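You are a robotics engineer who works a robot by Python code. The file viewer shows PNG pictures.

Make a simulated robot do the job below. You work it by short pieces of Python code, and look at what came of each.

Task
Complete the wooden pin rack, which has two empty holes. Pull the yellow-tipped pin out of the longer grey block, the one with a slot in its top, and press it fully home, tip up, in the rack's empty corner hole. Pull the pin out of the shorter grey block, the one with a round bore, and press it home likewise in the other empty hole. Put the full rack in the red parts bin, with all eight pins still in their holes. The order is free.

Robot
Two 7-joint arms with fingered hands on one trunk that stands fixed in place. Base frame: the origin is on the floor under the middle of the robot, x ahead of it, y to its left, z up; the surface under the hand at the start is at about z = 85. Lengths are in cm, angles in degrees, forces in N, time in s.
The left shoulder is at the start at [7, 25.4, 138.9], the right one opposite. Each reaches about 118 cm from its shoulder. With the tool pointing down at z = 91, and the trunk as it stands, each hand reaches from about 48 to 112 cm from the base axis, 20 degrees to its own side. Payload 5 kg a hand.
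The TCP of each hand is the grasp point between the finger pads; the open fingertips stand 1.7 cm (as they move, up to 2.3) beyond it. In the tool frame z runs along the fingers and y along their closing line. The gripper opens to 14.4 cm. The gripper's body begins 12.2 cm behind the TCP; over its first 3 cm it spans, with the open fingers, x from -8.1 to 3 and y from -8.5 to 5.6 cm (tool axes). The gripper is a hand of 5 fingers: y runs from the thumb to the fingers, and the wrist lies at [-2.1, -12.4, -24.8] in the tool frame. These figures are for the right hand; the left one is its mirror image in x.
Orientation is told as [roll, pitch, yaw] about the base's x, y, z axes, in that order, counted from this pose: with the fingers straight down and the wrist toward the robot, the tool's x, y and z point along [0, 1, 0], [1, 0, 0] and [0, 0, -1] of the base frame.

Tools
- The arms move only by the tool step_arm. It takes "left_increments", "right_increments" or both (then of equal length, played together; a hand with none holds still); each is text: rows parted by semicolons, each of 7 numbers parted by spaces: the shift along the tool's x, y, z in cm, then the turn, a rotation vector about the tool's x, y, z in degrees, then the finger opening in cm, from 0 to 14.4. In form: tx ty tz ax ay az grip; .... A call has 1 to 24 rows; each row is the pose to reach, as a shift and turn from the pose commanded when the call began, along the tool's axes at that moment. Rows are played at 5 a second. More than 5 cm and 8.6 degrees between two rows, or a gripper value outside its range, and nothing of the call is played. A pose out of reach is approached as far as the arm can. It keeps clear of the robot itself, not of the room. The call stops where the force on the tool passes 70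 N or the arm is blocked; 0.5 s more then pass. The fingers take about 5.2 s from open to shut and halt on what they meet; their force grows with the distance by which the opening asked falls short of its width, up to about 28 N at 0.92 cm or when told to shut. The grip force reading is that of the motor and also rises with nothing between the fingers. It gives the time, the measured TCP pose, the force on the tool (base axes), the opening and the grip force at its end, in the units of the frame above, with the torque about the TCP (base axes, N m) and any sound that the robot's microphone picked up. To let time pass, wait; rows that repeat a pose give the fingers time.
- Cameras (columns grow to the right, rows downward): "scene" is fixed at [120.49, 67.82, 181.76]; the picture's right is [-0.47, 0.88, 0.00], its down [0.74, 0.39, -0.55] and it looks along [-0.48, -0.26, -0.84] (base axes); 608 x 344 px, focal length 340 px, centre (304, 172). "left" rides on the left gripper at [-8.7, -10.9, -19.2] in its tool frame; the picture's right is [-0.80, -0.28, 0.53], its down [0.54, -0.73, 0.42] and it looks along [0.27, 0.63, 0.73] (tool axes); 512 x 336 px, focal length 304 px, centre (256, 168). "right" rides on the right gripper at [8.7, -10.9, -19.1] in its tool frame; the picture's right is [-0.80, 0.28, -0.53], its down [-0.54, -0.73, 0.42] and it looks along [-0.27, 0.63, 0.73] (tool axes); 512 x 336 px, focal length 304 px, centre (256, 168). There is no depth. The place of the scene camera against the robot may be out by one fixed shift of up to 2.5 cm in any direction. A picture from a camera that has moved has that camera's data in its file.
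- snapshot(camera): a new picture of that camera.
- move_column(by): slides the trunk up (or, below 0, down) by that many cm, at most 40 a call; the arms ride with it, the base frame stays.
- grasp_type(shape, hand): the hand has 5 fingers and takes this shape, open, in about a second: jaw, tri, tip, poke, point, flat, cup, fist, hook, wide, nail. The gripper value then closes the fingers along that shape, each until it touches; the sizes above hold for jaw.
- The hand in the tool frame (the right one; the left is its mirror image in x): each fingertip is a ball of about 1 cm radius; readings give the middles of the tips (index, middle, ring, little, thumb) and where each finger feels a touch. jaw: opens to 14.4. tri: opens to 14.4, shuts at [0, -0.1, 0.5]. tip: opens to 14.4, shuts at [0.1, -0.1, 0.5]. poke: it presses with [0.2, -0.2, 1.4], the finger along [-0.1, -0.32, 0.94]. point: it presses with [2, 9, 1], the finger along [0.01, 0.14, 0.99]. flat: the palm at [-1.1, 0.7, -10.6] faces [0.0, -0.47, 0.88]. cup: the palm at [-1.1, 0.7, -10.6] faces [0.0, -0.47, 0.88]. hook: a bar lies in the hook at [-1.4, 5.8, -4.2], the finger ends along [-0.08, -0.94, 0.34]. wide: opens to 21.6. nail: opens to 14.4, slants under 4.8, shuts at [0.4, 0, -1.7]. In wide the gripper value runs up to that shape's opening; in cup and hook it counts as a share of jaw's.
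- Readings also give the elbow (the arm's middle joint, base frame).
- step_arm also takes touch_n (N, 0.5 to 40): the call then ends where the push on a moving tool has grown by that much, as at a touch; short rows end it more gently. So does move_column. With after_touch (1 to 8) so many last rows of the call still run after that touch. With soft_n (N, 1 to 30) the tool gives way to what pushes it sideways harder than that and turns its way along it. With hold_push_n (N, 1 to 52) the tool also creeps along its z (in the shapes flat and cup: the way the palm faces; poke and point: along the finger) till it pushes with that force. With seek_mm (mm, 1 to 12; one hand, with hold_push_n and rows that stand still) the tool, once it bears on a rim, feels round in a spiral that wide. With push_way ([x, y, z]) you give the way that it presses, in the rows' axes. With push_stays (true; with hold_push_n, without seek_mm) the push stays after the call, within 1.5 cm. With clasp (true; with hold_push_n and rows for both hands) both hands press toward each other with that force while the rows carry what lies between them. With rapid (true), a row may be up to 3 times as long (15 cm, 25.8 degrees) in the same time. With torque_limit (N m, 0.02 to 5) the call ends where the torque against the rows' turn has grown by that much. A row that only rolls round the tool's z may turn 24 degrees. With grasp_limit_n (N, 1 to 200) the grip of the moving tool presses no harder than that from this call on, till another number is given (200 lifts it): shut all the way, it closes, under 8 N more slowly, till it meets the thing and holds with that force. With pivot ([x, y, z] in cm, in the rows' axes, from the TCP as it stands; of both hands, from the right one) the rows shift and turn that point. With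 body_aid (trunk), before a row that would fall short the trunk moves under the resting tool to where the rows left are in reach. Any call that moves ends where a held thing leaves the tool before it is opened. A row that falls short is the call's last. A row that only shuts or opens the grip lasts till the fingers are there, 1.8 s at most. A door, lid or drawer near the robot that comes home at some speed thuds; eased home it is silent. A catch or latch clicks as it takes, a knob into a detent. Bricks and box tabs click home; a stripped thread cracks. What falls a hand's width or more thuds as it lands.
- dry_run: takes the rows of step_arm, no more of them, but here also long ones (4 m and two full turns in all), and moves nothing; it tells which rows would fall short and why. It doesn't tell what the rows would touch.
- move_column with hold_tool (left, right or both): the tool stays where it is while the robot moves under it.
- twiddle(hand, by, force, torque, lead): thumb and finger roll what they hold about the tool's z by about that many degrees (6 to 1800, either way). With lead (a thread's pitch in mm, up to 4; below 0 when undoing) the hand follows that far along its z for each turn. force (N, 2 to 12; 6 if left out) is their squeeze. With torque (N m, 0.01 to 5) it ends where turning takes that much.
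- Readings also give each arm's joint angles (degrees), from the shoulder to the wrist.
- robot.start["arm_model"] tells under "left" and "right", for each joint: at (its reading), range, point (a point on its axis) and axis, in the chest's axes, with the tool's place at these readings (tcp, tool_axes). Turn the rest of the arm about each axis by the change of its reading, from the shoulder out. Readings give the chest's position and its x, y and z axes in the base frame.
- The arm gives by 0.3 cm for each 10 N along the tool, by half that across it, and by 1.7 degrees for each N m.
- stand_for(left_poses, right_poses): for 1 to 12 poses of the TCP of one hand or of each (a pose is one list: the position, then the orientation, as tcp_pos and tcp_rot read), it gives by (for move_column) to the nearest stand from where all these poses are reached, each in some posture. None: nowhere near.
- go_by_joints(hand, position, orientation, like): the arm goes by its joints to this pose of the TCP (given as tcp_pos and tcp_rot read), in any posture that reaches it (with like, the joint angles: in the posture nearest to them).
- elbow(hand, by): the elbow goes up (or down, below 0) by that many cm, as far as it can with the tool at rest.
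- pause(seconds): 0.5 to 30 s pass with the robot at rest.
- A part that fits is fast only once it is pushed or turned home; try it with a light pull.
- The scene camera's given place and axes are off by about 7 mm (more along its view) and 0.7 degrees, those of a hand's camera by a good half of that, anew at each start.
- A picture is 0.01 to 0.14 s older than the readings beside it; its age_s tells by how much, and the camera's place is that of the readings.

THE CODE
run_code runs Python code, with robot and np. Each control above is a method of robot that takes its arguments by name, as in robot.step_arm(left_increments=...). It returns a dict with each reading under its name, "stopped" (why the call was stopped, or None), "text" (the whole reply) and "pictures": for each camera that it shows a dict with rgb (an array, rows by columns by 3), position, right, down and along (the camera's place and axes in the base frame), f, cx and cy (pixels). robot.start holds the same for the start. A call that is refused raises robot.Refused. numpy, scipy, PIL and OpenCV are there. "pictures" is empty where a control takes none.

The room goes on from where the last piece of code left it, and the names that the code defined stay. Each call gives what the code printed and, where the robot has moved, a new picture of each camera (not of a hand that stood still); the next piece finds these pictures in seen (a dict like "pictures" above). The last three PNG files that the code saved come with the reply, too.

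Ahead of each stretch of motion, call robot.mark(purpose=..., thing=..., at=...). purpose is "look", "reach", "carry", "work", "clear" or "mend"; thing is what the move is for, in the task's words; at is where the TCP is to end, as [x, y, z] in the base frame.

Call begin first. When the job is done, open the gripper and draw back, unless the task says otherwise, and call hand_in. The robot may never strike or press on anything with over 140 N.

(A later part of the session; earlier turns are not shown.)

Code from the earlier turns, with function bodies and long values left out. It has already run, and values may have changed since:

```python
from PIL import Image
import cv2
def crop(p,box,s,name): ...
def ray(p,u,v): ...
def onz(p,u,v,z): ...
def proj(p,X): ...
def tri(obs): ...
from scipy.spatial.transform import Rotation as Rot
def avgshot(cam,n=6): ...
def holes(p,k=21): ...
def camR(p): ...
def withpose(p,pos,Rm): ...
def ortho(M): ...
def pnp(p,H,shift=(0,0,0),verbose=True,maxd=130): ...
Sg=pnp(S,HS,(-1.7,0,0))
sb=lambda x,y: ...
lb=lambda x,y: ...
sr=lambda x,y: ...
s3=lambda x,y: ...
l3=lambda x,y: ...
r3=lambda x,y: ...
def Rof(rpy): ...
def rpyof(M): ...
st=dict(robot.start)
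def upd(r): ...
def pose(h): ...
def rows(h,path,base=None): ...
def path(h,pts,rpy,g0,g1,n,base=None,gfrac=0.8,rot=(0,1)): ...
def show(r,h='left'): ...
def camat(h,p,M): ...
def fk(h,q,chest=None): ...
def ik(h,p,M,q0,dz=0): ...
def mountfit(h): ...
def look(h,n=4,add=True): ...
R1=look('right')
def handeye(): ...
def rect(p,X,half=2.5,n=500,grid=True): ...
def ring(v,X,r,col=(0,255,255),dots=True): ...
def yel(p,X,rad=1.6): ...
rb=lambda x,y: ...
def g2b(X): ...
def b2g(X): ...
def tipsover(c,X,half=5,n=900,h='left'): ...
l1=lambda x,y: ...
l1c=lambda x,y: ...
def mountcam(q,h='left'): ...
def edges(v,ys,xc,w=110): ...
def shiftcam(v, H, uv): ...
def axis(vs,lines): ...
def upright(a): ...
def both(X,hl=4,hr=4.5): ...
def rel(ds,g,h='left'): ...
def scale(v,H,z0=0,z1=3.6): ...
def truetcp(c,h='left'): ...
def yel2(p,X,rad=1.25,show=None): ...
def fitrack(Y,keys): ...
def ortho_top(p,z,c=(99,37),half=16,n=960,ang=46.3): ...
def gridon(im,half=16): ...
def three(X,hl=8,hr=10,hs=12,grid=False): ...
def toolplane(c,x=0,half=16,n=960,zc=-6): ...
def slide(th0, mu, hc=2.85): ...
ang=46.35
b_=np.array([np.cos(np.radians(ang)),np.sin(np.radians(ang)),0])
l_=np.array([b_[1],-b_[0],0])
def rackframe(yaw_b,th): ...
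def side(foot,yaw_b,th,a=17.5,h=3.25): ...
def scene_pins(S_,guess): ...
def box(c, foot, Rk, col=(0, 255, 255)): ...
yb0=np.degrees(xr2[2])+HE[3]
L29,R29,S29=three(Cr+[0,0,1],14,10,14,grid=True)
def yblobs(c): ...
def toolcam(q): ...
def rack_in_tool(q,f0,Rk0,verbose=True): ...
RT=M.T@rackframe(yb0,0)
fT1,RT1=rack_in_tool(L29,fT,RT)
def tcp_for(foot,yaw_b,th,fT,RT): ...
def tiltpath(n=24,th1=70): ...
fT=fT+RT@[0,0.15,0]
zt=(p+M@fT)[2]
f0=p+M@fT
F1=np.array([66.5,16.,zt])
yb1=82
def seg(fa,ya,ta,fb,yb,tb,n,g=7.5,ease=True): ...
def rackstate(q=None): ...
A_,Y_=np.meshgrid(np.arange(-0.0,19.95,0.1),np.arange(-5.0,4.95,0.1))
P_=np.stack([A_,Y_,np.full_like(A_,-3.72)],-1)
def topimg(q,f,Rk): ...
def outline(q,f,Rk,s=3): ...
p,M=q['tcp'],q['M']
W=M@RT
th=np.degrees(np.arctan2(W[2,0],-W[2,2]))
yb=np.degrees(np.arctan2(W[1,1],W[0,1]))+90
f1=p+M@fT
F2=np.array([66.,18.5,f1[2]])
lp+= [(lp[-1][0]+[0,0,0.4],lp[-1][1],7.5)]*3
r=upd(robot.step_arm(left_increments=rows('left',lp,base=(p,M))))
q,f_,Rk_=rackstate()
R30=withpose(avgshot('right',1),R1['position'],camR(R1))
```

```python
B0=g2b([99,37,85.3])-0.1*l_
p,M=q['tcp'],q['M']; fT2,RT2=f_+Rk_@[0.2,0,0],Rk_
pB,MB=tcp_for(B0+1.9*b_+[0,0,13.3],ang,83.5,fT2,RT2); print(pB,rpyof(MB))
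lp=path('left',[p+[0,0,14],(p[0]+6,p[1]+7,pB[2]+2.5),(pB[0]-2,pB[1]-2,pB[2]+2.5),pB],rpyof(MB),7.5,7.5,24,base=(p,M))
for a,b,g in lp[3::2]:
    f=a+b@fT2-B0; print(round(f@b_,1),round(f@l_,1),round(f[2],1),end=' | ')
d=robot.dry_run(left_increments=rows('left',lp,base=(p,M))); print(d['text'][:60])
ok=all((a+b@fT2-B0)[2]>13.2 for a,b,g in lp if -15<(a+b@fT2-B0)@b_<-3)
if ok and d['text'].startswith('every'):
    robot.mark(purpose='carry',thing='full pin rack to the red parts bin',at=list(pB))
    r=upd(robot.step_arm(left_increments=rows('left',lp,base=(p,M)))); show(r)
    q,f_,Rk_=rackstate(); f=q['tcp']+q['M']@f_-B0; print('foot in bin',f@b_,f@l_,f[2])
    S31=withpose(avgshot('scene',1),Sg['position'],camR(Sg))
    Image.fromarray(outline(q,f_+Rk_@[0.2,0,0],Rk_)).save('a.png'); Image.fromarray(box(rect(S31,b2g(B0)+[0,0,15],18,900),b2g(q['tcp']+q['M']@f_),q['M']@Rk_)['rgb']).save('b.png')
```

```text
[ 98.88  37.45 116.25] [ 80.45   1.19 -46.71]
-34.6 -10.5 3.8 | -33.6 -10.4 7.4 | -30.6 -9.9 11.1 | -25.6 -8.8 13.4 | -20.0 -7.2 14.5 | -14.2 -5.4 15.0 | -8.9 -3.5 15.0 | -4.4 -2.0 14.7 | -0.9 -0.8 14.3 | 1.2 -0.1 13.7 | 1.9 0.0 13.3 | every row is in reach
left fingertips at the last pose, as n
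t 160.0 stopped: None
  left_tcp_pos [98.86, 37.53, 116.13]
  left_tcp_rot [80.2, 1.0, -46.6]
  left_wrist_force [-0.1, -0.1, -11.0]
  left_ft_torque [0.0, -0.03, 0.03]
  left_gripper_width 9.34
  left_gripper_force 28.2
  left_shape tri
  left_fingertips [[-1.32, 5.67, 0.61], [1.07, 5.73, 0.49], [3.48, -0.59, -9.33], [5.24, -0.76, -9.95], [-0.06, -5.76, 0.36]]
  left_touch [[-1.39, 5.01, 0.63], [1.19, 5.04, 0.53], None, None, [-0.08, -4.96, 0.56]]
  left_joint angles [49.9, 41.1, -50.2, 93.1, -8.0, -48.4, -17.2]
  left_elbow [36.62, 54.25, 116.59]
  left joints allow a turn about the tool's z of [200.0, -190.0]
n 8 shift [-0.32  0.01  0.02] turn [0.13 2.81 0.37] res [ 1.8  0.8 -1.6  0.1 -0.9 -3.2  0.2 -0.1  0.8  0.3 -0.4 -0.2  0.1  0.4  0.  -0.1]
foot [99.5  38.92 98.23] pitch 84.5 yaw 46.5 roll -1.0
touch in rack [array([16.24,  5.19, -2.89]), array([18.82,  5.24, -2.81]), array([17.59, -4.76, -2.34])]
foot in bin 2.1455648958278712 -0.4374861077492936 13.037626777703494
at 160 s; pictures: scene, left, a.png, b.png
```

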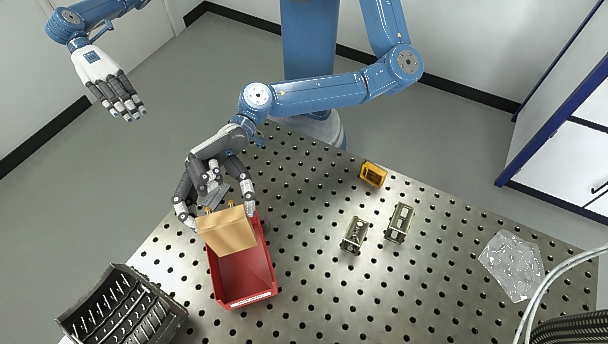

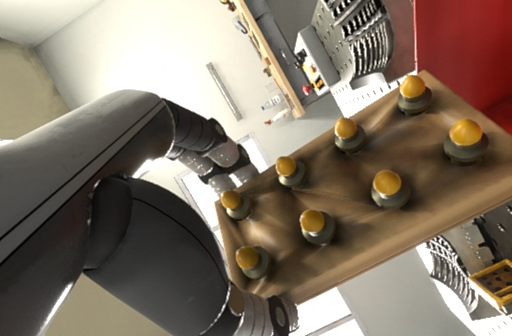

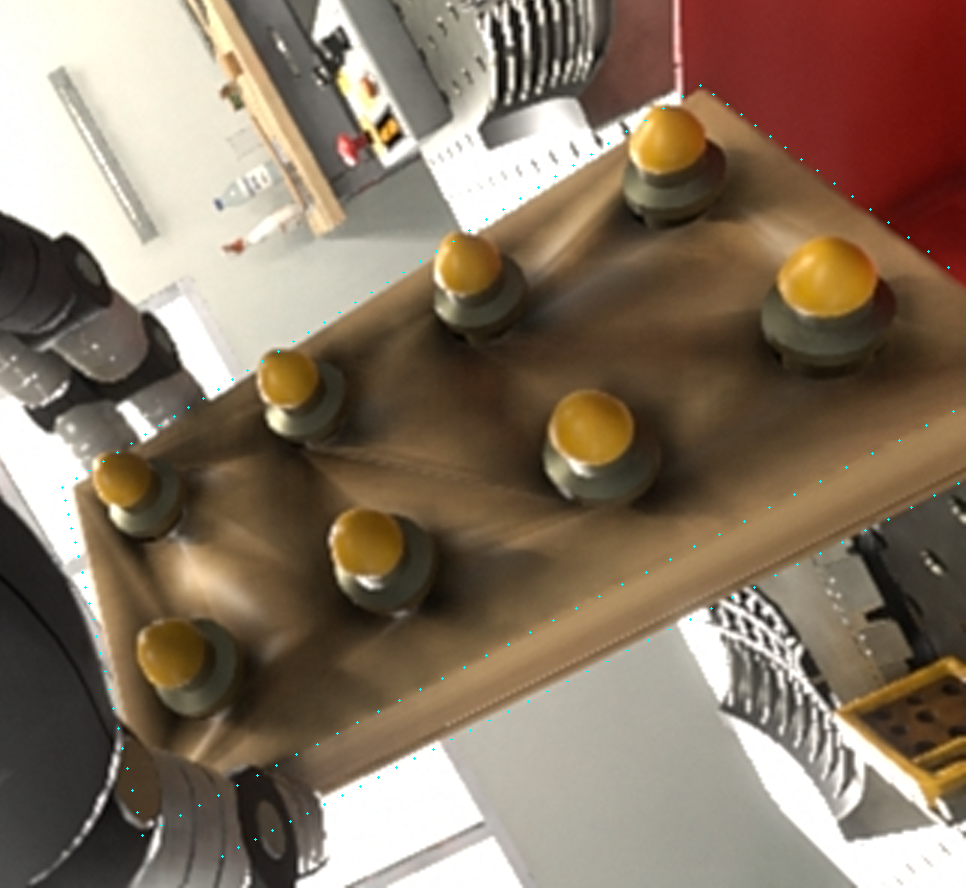

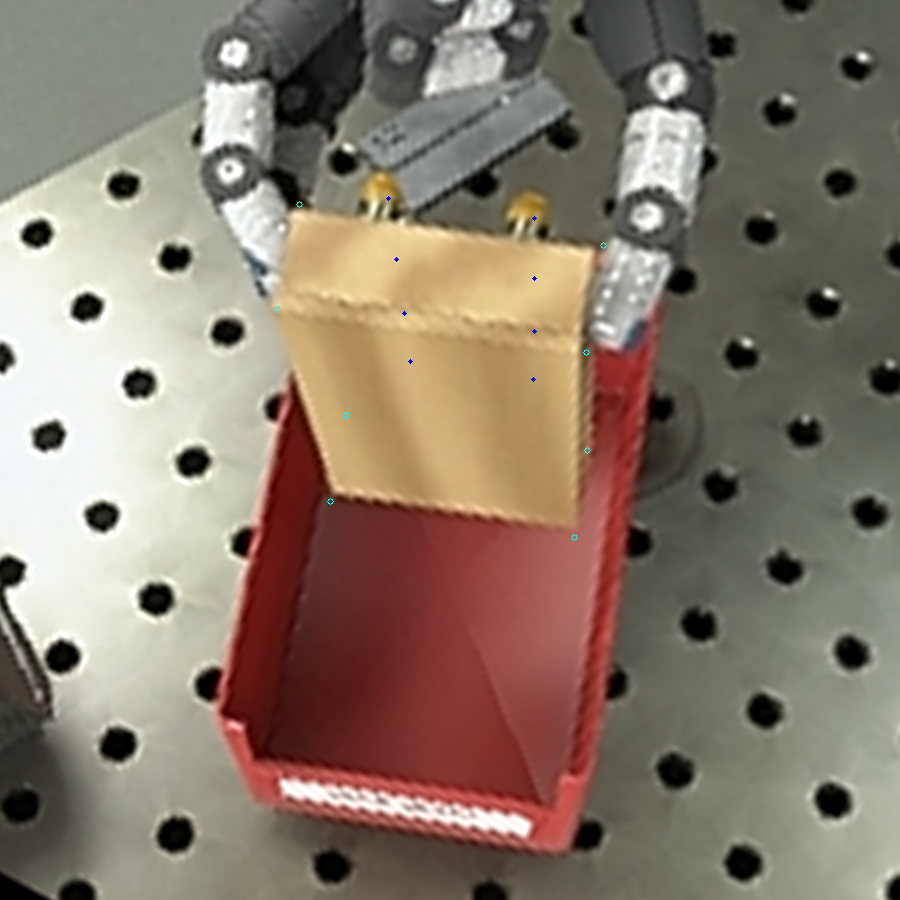

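```python
p,M=q['tcp'],q['M']
robot.mark(purpose='carry',thing='full pin rack into the red parts bin',at=list(p+[0,0,-13.2]))
lp=path('left',[p+0.25*l_+[0,0,-12.2]],None,7.5,7.5,11,base=(p,M))
r=upd(robot.step_arm(left_increments=rows('left',lp,base=(p,M)))); print(r['stopped'],r['left_tcp_pos'],r['left_wrist_force'])
r=upd(robot.step_arm(left_increments=rel([(0,0,-z) for z in np.arange(0.25,1.8,0.17)],7.5),touch_n=3)); show(r)
def inbin(X): d=np.asarray(X)-B0; return np.array([d@b_,d@l_,d[2]])
def check():
    q,f_,Rk_=rackstate(); print('foot in bin',inbin(q['tcp']+q['M']@(f_+Rk_@[0.2,0,0])),'tcp',inbin(q['tcp']))
    S_=withpose(avgshot('scene',2),Sg['position'],camR(Sg))
    Image.fromarray(outline(q,f_+Rk_@[0.2,0,0],Rk_)).save('a.png'); Image.fromarray(box(rect(S_,b2g(B0+4*b_)+[0,0,9],18,1000),b2g(q['tcp']+q['M']@(f_+Rk_@[0.2,0,0])),q['M']@Rk_)['rgb']).save('b.png')
    return q,f_+Rk_@[0.2,0,0],Rk_,S_
q,f_,Rk_,S32=check()
```

```text
None [99.04, 37.22, 104.11] [-0.2, -0.1, -9.9]
t 164.4 stopped: stopped in row 7 (left hand): the force on the tool changed by as much as was asked; the commanded pose now lies on the row's line, as far along as the tool got
  left_tcp_pos [98.97, 37.18, 103.15]
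  left_tcp_rot [80.3, 0.8, -46.5]
  left_wrist_force [0.6, 0.3, -10.0]
  left_ft_torque [-0.11, -0.09, 0.03]
  left_gripper_width 9.34
  left_gripper_force 27.8
  left_shape tri
  left_fingertips [[-1.24, 5.69, 0.56], [1.17, 5.6, 0.48], [3.48, -0.59, -9.33], [5.24, -0.76, -9.95], [-0.08, -5.86, 0.35]]
  left_touch [[-1.27, 5.04, 0.62], [1.19, 4.89, 0.46], None, None, [-0.12, -4.91, 0.51]]
  left_joint angles [41.5, 36.7, -49.8, 84.5, -23.3, -40.7, -6.6]
  left_elbow [34.6, 51.42, 110.86]
  left joints allow a turn about the tool's z of [200.0, -160.0]
  stopped in row 7 (left hand) the force on the tool changed by as much as was asked; the commanded pose now lies on the row's line, as far along as the tool got
n 4 shift [-0.3   0.02  0.03] turn [0.17 2.77 0.25] res [ 1.1 -0.1 -0.  -0.6 -0.3  0.5 -0.4  0.6]
foot [99.66 38.55 85.26] pitch 84.5 yaw 46.6 roll -0.9
touch in rack [array([16.33,  5.21, -2.91]), array([18.79,  5.07, -2.89]), array([17.54, -4.72, -2.4 ])]
foot in bin [ 2.   -0.06  0.28] tcp [ 0.52  0.38 17.96]
at 164 s; pictures: scene, left, a.png, b.png
```

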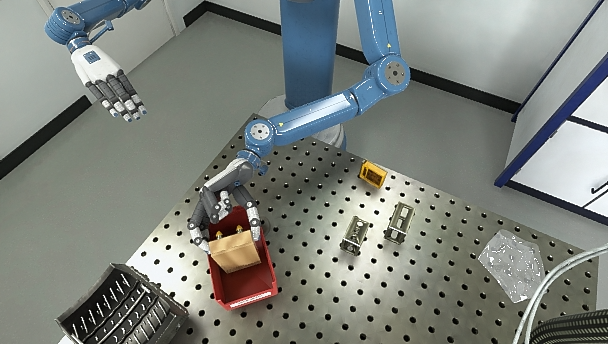

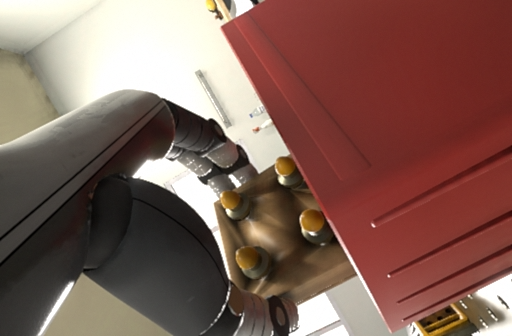

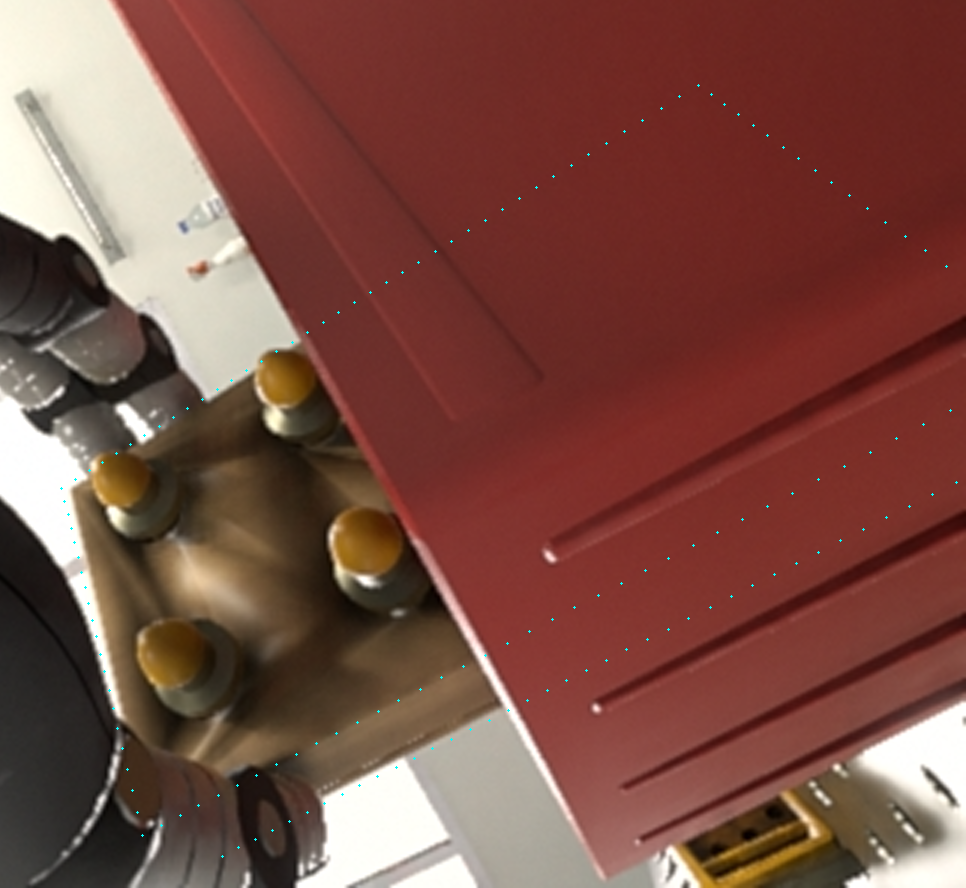

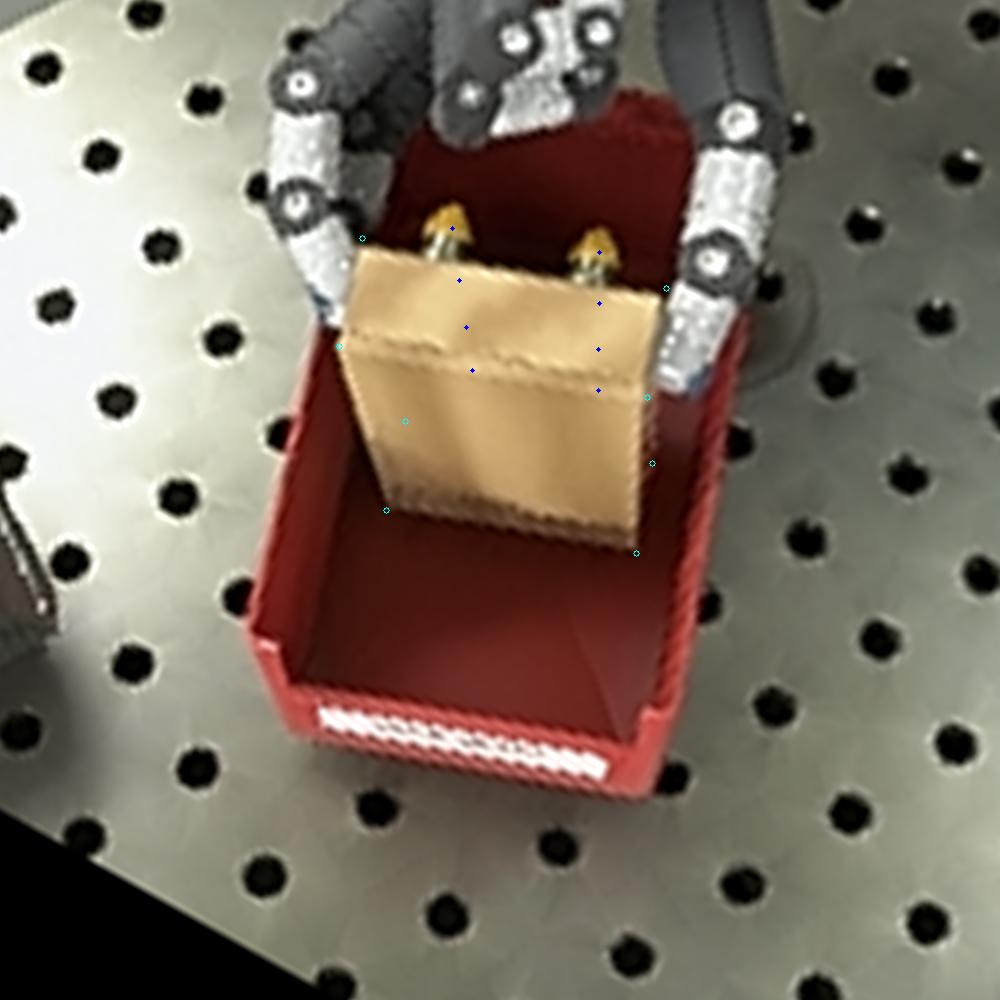

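```python
p,M=q['tcp'],q['M']; fT,RT=f_,Rk_
f1=p+M@fT; zf=inbin(f1)[2]-0.12
def laypath(n=18,th0=84.3,th1=37.5):
    out=[]
    for i in range(1,n+1):
        s=(1-np.cos(np.pi*i/n))/2; s2=min(1,i/5)
        out.append((*tcp_for(f1+(B0+2.9*b_+[0,0,zf]-f1)*s2,ang,th0+(th1-th0)*s,fT,RT),7.5))
    return out
lp=laypath(); ex=lp+[(*tcp_for(B0+2.9*b_+[0,0,zf],ang,34,fT,RT),7.5)]
print(robot.dry_run(left_increments=rows('left',ex,base=(p,M)))['text'])
def endgrip(sf,th,lean=15,a=16.2,h=4.75,y=2.5,zf=0.2,dyaw=0):
    K=rackframe(ang,th); P=B0+sf*b_+[0,0,zf]+K@[a,y,-h]
    Mh=np.stack([-K[:,1],K[:,0],K[:,2]],1)@Rot.from_euler('ZX',[-dyaw,lean],degrees=True).as_matrix()
    return P,Mh
for dz in (0,-10,-15,-20):
    qq=np.array(st['left_joint angles'])
    for nm,(a,b) in (('lay',ex[-1][:2]),('end30',endgrip(1,30)),('end18',endgrip(-8,18)),('end8',endgrip(-10.5,8)),('end0',endgrip(-11,0))):
        qq,e,pts=ik('left',a,b,qq,dz); print(dz,nm,a,rpyof(b).round(0),qq.round(0),round(e,2),pts[3].round(0))
```

```text
left hand would fall short: row 19 (row 19: the arm is stretched; short by 0.4 cm and 1.0 degrees; the last pose is in reach with the trunk moved by -5.0 cm; with body_aid the robot looks for a place from which the rows are in reach)
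left fingertips at the last pose, as now bent (base frame): [[112.7, 43.6, 96.7], [114.2, 45.1, 98.0], [107.5, 47.9, 107.4], [108.1, 48.9, 108.9], [105.3, 52.5, 97.0]]
0 lay [109.22  48.26  97.74] [ 30.  -2. -46.] [ 73.  16.  -1.   9.  39. -43. -88.] 0.44 [ 51.  38. 129.]
0 end30 [108.88  44.5   97.6 ] [  0. -15.  46.] [ 76.   6. -41.   2.  -6. -45.  67.] 0.06 [ 53.  27. 130.]
0 end18 [104.24  39.64  94.91] [-0. -3. 46.] [ 76.   5. -34.   2.   2. -52.  58.] 1.41 [ 53.  27. 131.]
0 end8 [103.51  38.87  92.35] [ 0.  7. 46.] [ 73.   8. -29.   9.   7. -60.  51.] 0.6 [ 53.  29. 128.]
0 end0 [103.73  39.1   90.14] [ 0. 15. 46.] [ 73.   9. -25.   9.  11. -63.  46.] 3.25 [ 53.  31. 128.]
-10 lay [109.22  48.26  97.74] [ 30.  -2. -46.] [ 71.  20. -13.  27.  42. -54. -74.] 0.01 [ 50.  40. 118.]
-10 end30 [108.88  44.5   97.6 ] [  0. -15.  46.] [ 68.  11. -22.  33. -16. -65.  55.] 0.0 [ 51.  33. 115.]
-10 end18 [104.24  39.64  94.91] [-0. -3. 46.] [ 65.  11. -18.  41.  -9. -77.  50.] 0.0 [ 50.  33. 112.]
-10 end8 [103.51  38.87  92.35] [ 0.  7. 46.] [ 71.   9. -15.  26.  -4. -75.  46.] 0.0 [ 52.  31. 117.]
-10 end0 [103.73  39.1   90.14] [ 0. 15. 46.] [ 79.   8. -12.   9.  -1. -70.  43.] 1.82 [ 53.  31. 123.]
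-15 lay [109.22  48.26  97.74] [ 30.  -2. -46.] [ 73.  21. -14.  29.  42. -58. -71.] 0.01 [ 50.  41. 114.]
-15 end30 [108.88  44.5   97.6 ] [  0. -15.  46.] [ 71.  12. -22.  36. -14. -69.  52.] 0.0 [ 52.  33. 112.]
-15 end18 [104.24  39.64  94.91] [-0. -3. 46.] [ 67.  11. -18.  43.  -8. -81.  48.] 0.0 [ 51.  33. 109.]
-15 end8 [103.51  38.87  92.35] [ 0.  7. 46.] [ 73.   9. -15.  29.  -4. -80.  45.] 0.0 [ 53.  32. 113.]
-15 end0 [103.73  39.1   90.14] [ 0. 15. 46.] [ 82.   8. -12.   9.  -1. -73.  42.] 1.42 [ 54.  31. 121.]
-20 lay [109.22  48.26  97.74] [ 30.  -2. -46.] [ 76.  21. -15.  30.  41. -61. -69.] 0.01 [ 51.  41. 112.]
-20 end30 [108.88  44.5   97.6 ] [  0. -15.  46.] [ 73.  12. -22.  37. -13. -72.  50.] 0.0 [ 52.  33. 109.]
-20 end18 [104.24  39.64  94.91] [-0. -3. 46.] [ 70.  11. -18.  44.  -7. -84.  47.] 0.0 [ 52.  33. 106.]
-20 end8 [103.51  38.87  92.35] [ 0.  7. 46.] [ 76.  10. -15.  31.  -3. -83.  44.] 0.0 [ 53.  32. 111.]
-20 end0 [103.73  39.1   90.14] [ 0. 15. 46.] [ 85.   8. -13.   9.  -1. -76.  42.] 1.23 [ 54.  31. 118.]
at 164 s; pictures: scene
```

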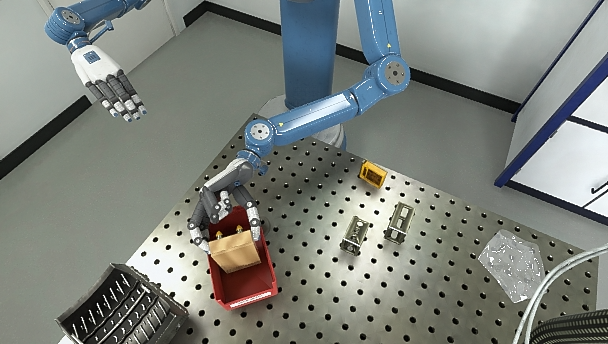

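```python
lp=laypath(15,84.3,43)
robot.mark(purpose='carry',thing='full pin rack into the red parts bin',at=list(ex[-1][0]))
r=upd(robot.step_arm(left_increments=rows('left',lp,base=(p,M)))); show(r)
if r['stopped'] is None:
    r=upd(robot.move_column(by=-14,hold_tool='left')); show(r); print(r['chest position'],r['right_tcp_pos'])
q,f_,Rk_,S33=check()
```

```text
t 167.9 stopped: None
  left_tcp_pos [107.78, 46.74, 99.47]
  left_tcp_rot [38.9, -2.1, -46.4]
  left_wrist_force [0.4, -0.4, -6.0]
  left_ft_torque [-0.07, -0.16, 0.0]
  left_gripper_width 9.34
  left_gripper_force 27.9
  left_shape tri
  left_fingertips [[-1.24, 5.69, 0.56], [1.17, 5.6, 0.48], [3.48, -0.59, -9.33], [5.24, -0.76, -9.95], [0.07, -5.81, 0.35]]
  left_touch [[-1.27, 5.02, 0.57], [1.2, 4.98, 0.47], None, None, [-0.04, -5.04, 0.48]]
  left_joint angles [66.9, 34.5, -62.8, 46.2, 66.7, -32.7, -51.0]
  left_elbow [44.69, 48.9, 124.44]
  left joints allow a turn about the tool's z of [20.0, -120.0]
t 170.6 stopped: None
  left_tcp_pos [107.7, 46.82, 99.59]
  left_tcp_rot [38.7, -1.9, -46.2]
  left_wrist_force [1.1, 0.4, -4.8]
  left_ft_torque [-0.02, -0.22, 0.05]
  left_gripper_width 9.34
  left_gripper_force 27.9
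  left_shape tri
  left_fingertips [[-1.24, 5.69, 0.56], [1.17, 5.6, 0.48], [3.48, -0.59, -9.33], [5.24, -0.76, -9.95], [0.07, -5.81, 0.35]]
  left_touch [[-1.34, 4.99, 0.59], [1.19, 4.99, 0.51], None, None, [0.0, -4.99, 0.53]]
  left_joint angles [75.4, 38.0, -63.0, 53.2, 65.5, -43.9, -46.2]
  left_elbow [45.15, 51.66, 116.4]
[0.88, 0.15, 124.81] [75.84, -18.08, 88.14]
n 8 shift [-0.25  0.17  0.4 ] turn [ 0.16  2.68 -0.03] res [ 4.7  0.2 -0.1  0.1  0.3 -3.1 -0.6  0.9  0.  -0.3  0.2  0.1  0.1  0.7 -2.   1.6]
foot [100.35  39.18  85.06] pitch 42.6 yaw 46.2 roll -0.1
touch in rack [array([16.2,  5. , -3.3]), array([18.73,  5.03, -3.21]), array([17.65, -4.95, -2.74])]
foot in bin [ 3.07 -0.    0.  ] tcp [13.52  0.04 14.4 ]
at 171 s; pictures: scene, right, left, a.png, b.png
```

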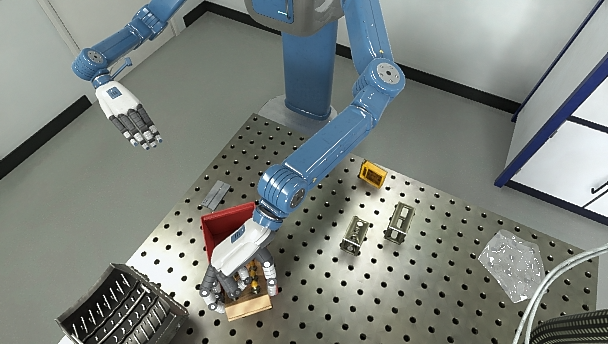

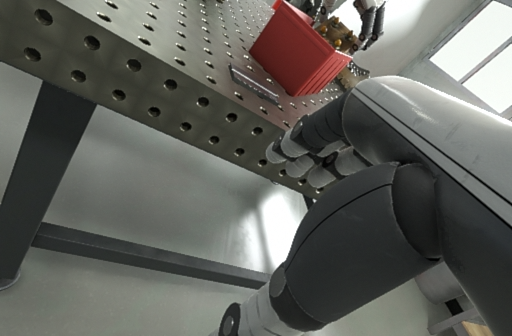

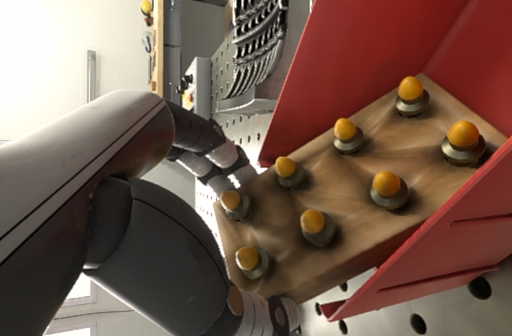

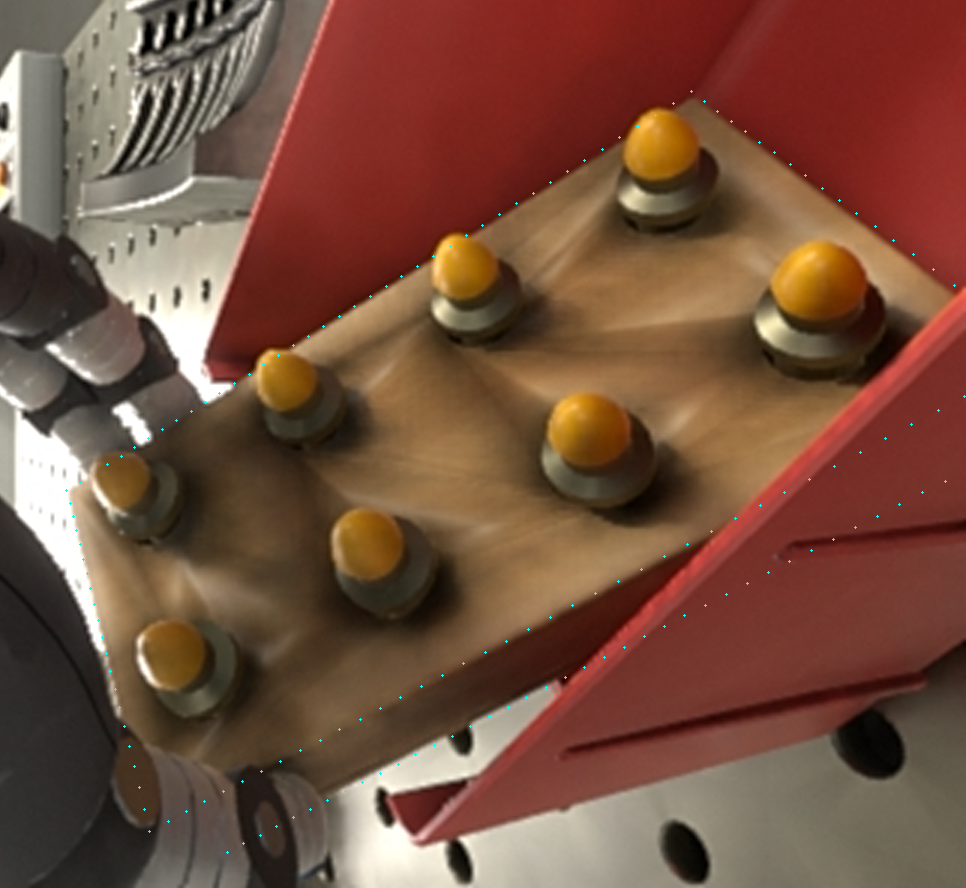

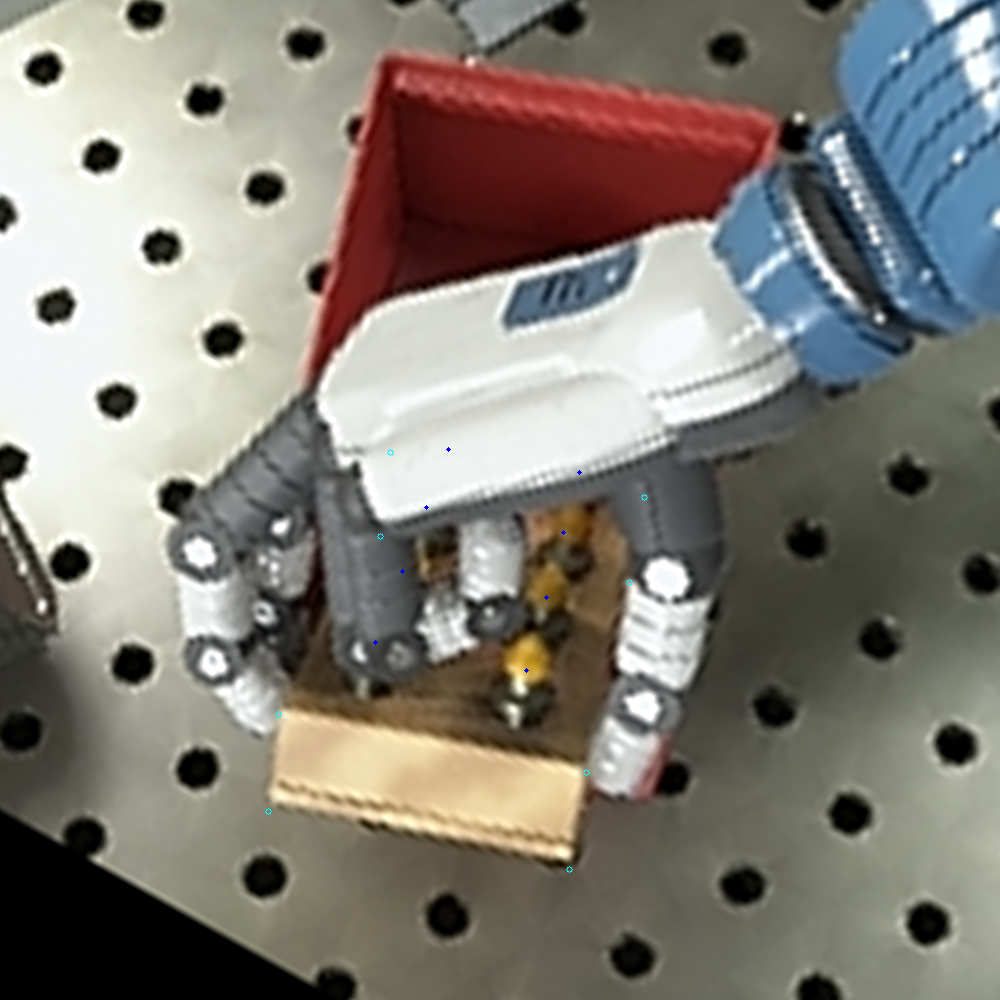

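```python
def binpt(s,l,z): return B0+s*b_+l*l_+[0,0,z]
def binover(q,s=3,dx=(0,0,0)):
    im=cv2.resize(np.clip(q['rgb'],0,255).astype(np.uint8),None,fx=s,fy=s,interpolation=cv2.INTER_CUBIC)
    P=[(a,l,12.2) for a in np.arange(-11.6,12,0.5) for l in(-7.45,7.45)]+[(11.9,l,12.2) for l in (-7,-6.5,-6.1,6.1,6.5,7)]+[(11.35,l,6.25) for l in np.arange(-6,6.1,0.5)]+[(a,l,0.1) for a in np.arange(-11.1,11.6,0.5) for l in(-6.8,6.8)]+[(a,l,0.1) for l in np.arange(-6.5,6.6,0.5) for a in(-11.1,11.55)]
    for e in P:
        X=b2g(binpt(*(np.array(e)+dx)))
        if (X-q['position'])@q['along']<1: continue
        u=proj(q,X)*s; cv2.circle(im,(int(u[0]),int(u[1])),1,(0,255,255),-1)
    return im
Image.fromarray(binover(q)).save('a.png')
p,M=q['tcp'],q['M']; f1=p+M@fT; W=M@RT; th=np.degrees(np.arctan2(W[2,0],-W[2,2])); print(inbin(f1),th)
for sf,t in ((3.0,42.6),(3.0,39),(3,36),(2.4,34),(1.9,32.5)):
    a,b=tcp_for(binpt(sf,0,0.25),ang,t,fT,RT); print(sf,t,b.T@(binpt(11.9,6.8,12.2)-a),b.T@(binpt(11.9,-6.8,12.2)-a))
```

```text
[ 2.82 -0.23  0.24] 42.655622131448034
3.0 42.6 [-2.73  6.63  0.94] [-2.86 -6.95  0.22]
3.0 39 [-3.    6.68  0.04] [-3.13 -6.9  -0.68]
3 36 [-3.26  6.72 -0.69] [-3.39 -6.86 -1.41]
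2.4 34 [-2.94  6.73 -0.87] [-3.07 -6.85 -1.59]
1.9 32.5 [-2.65  6.73 -1.  ] [-2.78 -6.85 -1.72]
at 171 s; pictures: a.png
```

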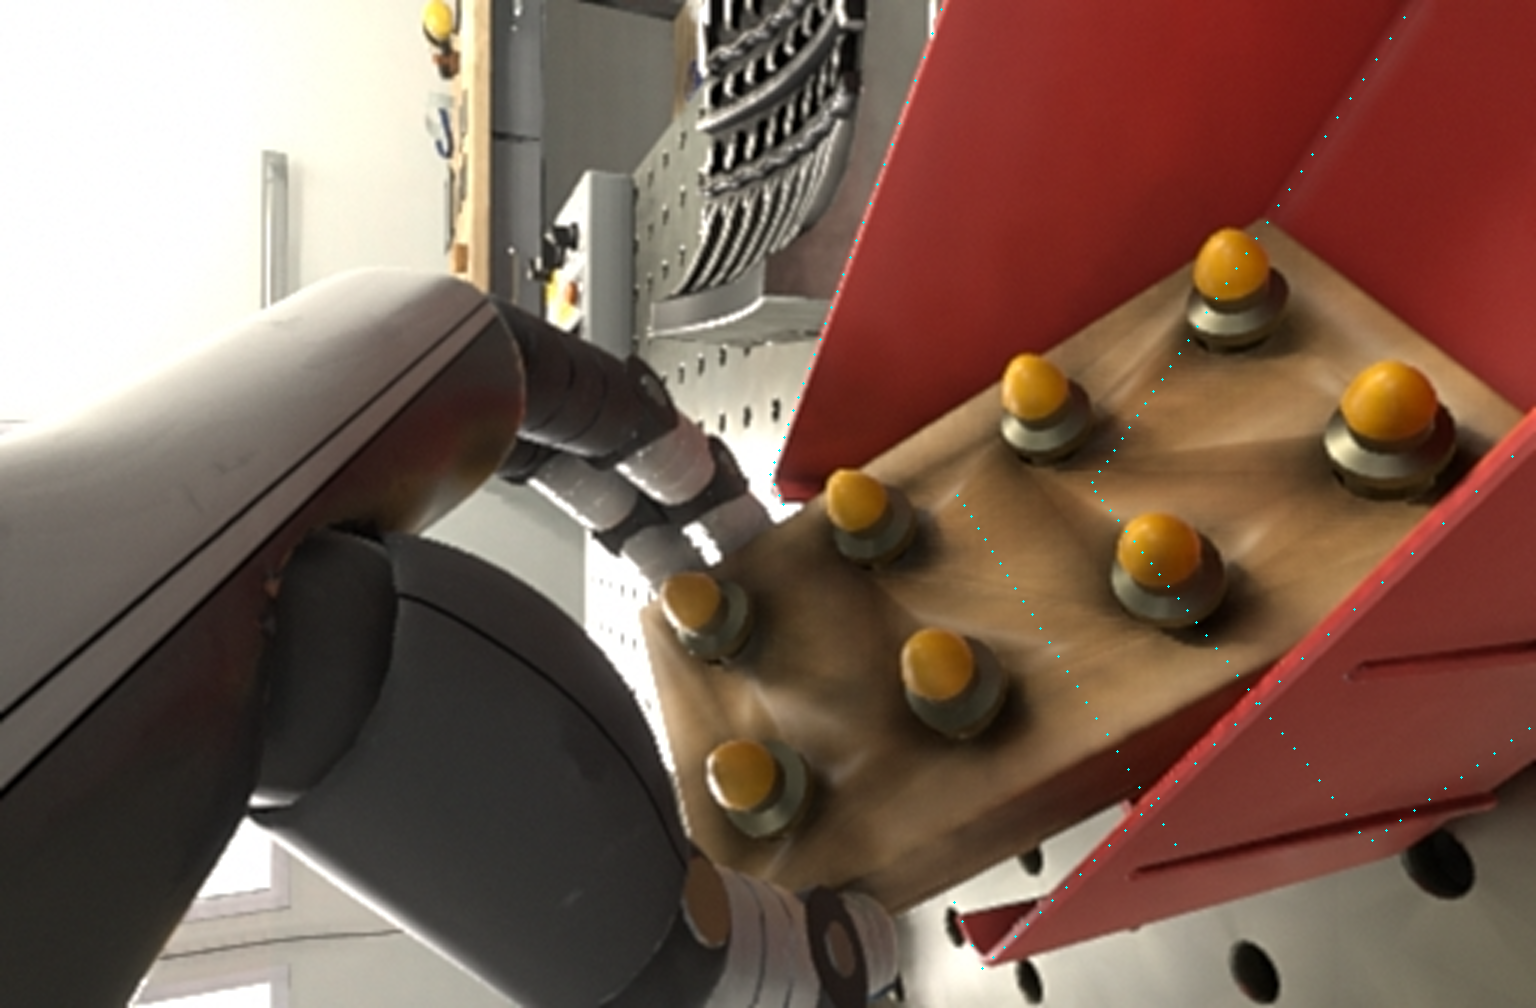

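```python
lp=[(*tcp_for(binpt(sf,0,0.2),ang,t,fT,RT),7.5) for sf,t in ((2.85,41.6),(2.85,39.8),(2.7,37.8),(2.4,36),(2.15,34.8),(2.05,34.2))]
r=upd(robot.step_arm(left_increments=rows('left',lp,base=(p,M)))); print(r['stopped'],r['left_wrist_force'],r['left_ft_torque'])
lp2=[(*tcp_for(binpt(2.05,0,0.2),ang,t,fT,RT),7.5) for t in np.arange(33.7,30.9,-0.45)]
r=upd(robot.step_arm(left_increments=rows('left',lp2,base=lp[-1][:2]),touch_n=3)); show(r)
q,f_,Rk_,S34=check(); Image.fromarray(binover(q)).save('a.png')
p,M=q['tcp'],q['M']; W=M@RT; print(inbin(p+M@fT),np.degrees(np.arctan2(W[2,0],-W[2,2])))
```

```text
None [-1.6, -1.7, -2.9] [0.17, 0.02, 0.07]
t 173.3 stopped: stopped in row 3 (left hand): the force on the tool changed by as much as was asked; the commanded pose now lies on the row's line, as far along as the tool got
  left_tcp_pos [108.7, 47.53, 97.73]
  left_tcp_rot [29.7, -2.1, -45.5]
  left_wrist_force [-1.7, -1.7, -3.4]
  left_ft_torque [0.09, -0.09, 0.03]
  left_gripper_width 9.33
  left_gripper_force 28.5
  left_shape tri
  left_fingertips [[-1.24, 5.69, 0.56], [1.17, 5.6, 0.48], [3.48, -0.59, -9.33], [5.24, -0.76, -9.95], [0.07, -5.81, 0.35]]
  left_touch [[-1.25, 5.01, 0.7], [1.18, 5.04, 0.53], None, None, [0.03, -4.99, 0.54]]
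  left_joint angles [77.9, 31.4, -58.9, 36.6, 76.0, -48.9, -58.2]
  left_elbow [47.98, 47.25, 118.21]
  left joints allow a turn about the tool's z of [10.0, -120.0]
  stopped in row 3 (left hand) the force on the tool changed by as much as was asked; the commanded pose now lies on the row's line, as far along as the tool got
n 7 shift [-0.25  0.05  0.18] turn [-0.02  3.73 -0.2 ] res [ 3.3 -0.1 -0.1  0.4 -0.4 -3.8 -0.3  0.7  0.6 -0.1 -0.2  0.3 -0.6  1.4]
foot [99.93 38.42 85.  ] pitch 34.5 yaw 46.7 roll 0.0
touch in rack [array([16.26,  5.15, -2.98]), array([18.7 ,  5.21, -2.94]), array([17.68, -4.82, -2.52])]
foot in bin [ 2.24  0.22 -0.07] tcp [14.72  0.28 12.54]
[1.92 0.05 0.25] 33.56896149756602
at 173 s; pictures: scene, left, b.png, a.png
```

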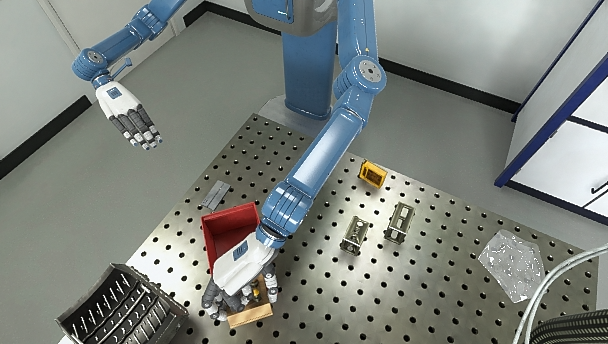

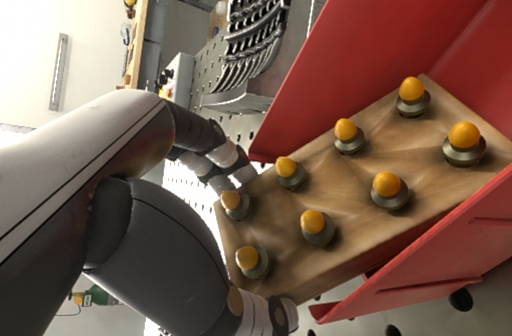

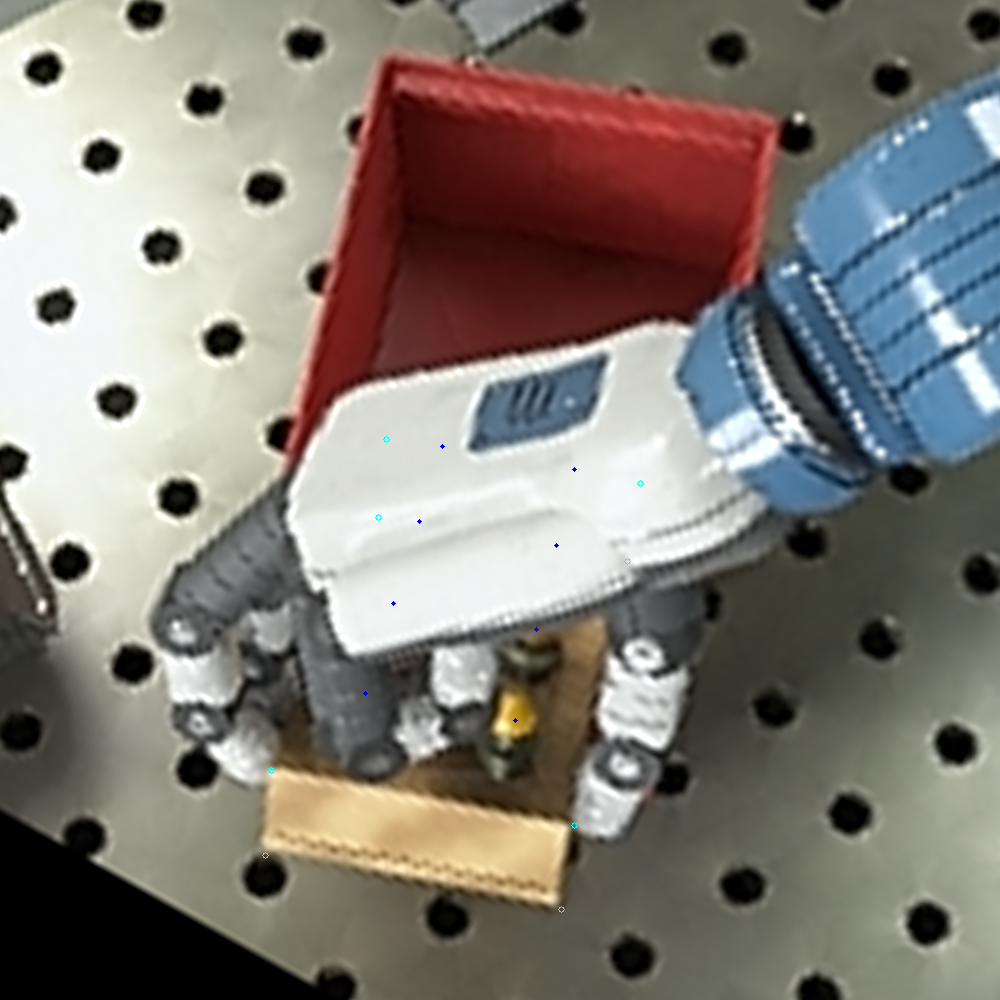

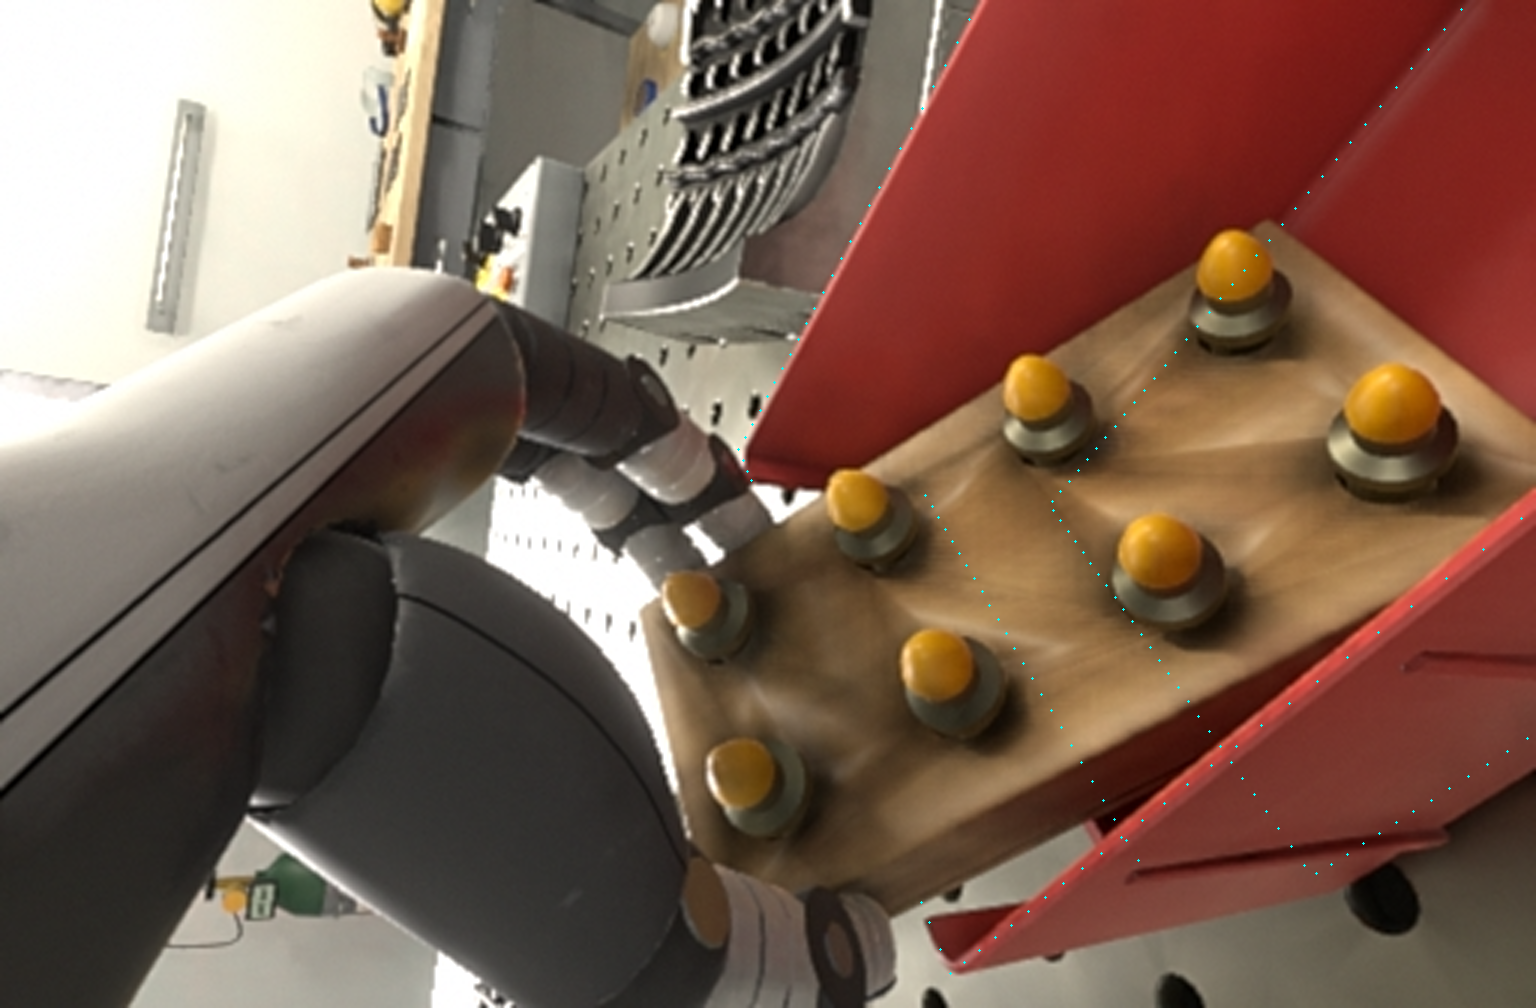

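```python
r=upd(robot.step_arm(left_increments='; '.join(['0 0 0 0 0 0 7.5']*5),grasp_limit_n=1.5)); show(r)
q=mountcam(robot.snapshot(camera='left')['pictures']['left']); Image.fromarray(binover(q)).save('a.png')
```

```text
t 174.8 stopped: None
  left_tcp_pos [108.69, 47.57, 97.78]
  left_tcp_rot [29.3, -2.0, -45.6]
  left_wrist_force [-0.9, -1.5, -2.1]
  left_mean force [-1.15, -2.08, -2.27]
  left_ft_torque [0.0, 0.01, 0.04]
  left_gripper_width 9.55
  left_gripper_force 1.5
  left_shape tri
  left_fingertips [[-1.24, 5.69, 0.56], [1.19, 5.81, 0.6], [3.58, -0.83, -8.59], [5.2, -1.18, -9.44], [0.01, -6.08, 0.46]]
  left_touch [[-1.25, 4.86, 0.51], [1.14, 4.9, 0.64], None, None, [-0.04, -5.15, 0.52]]
  left_joint angles [77.9, 31.3, -58.7, 36.3, 76.2, -49.1, -58.4]
  left_elbow [47.9, 47.0, 117.97]
  left joints allow a turn about the tool's z of [10.0, -120.0]
at 175 s; pictures: scene, a.png
```

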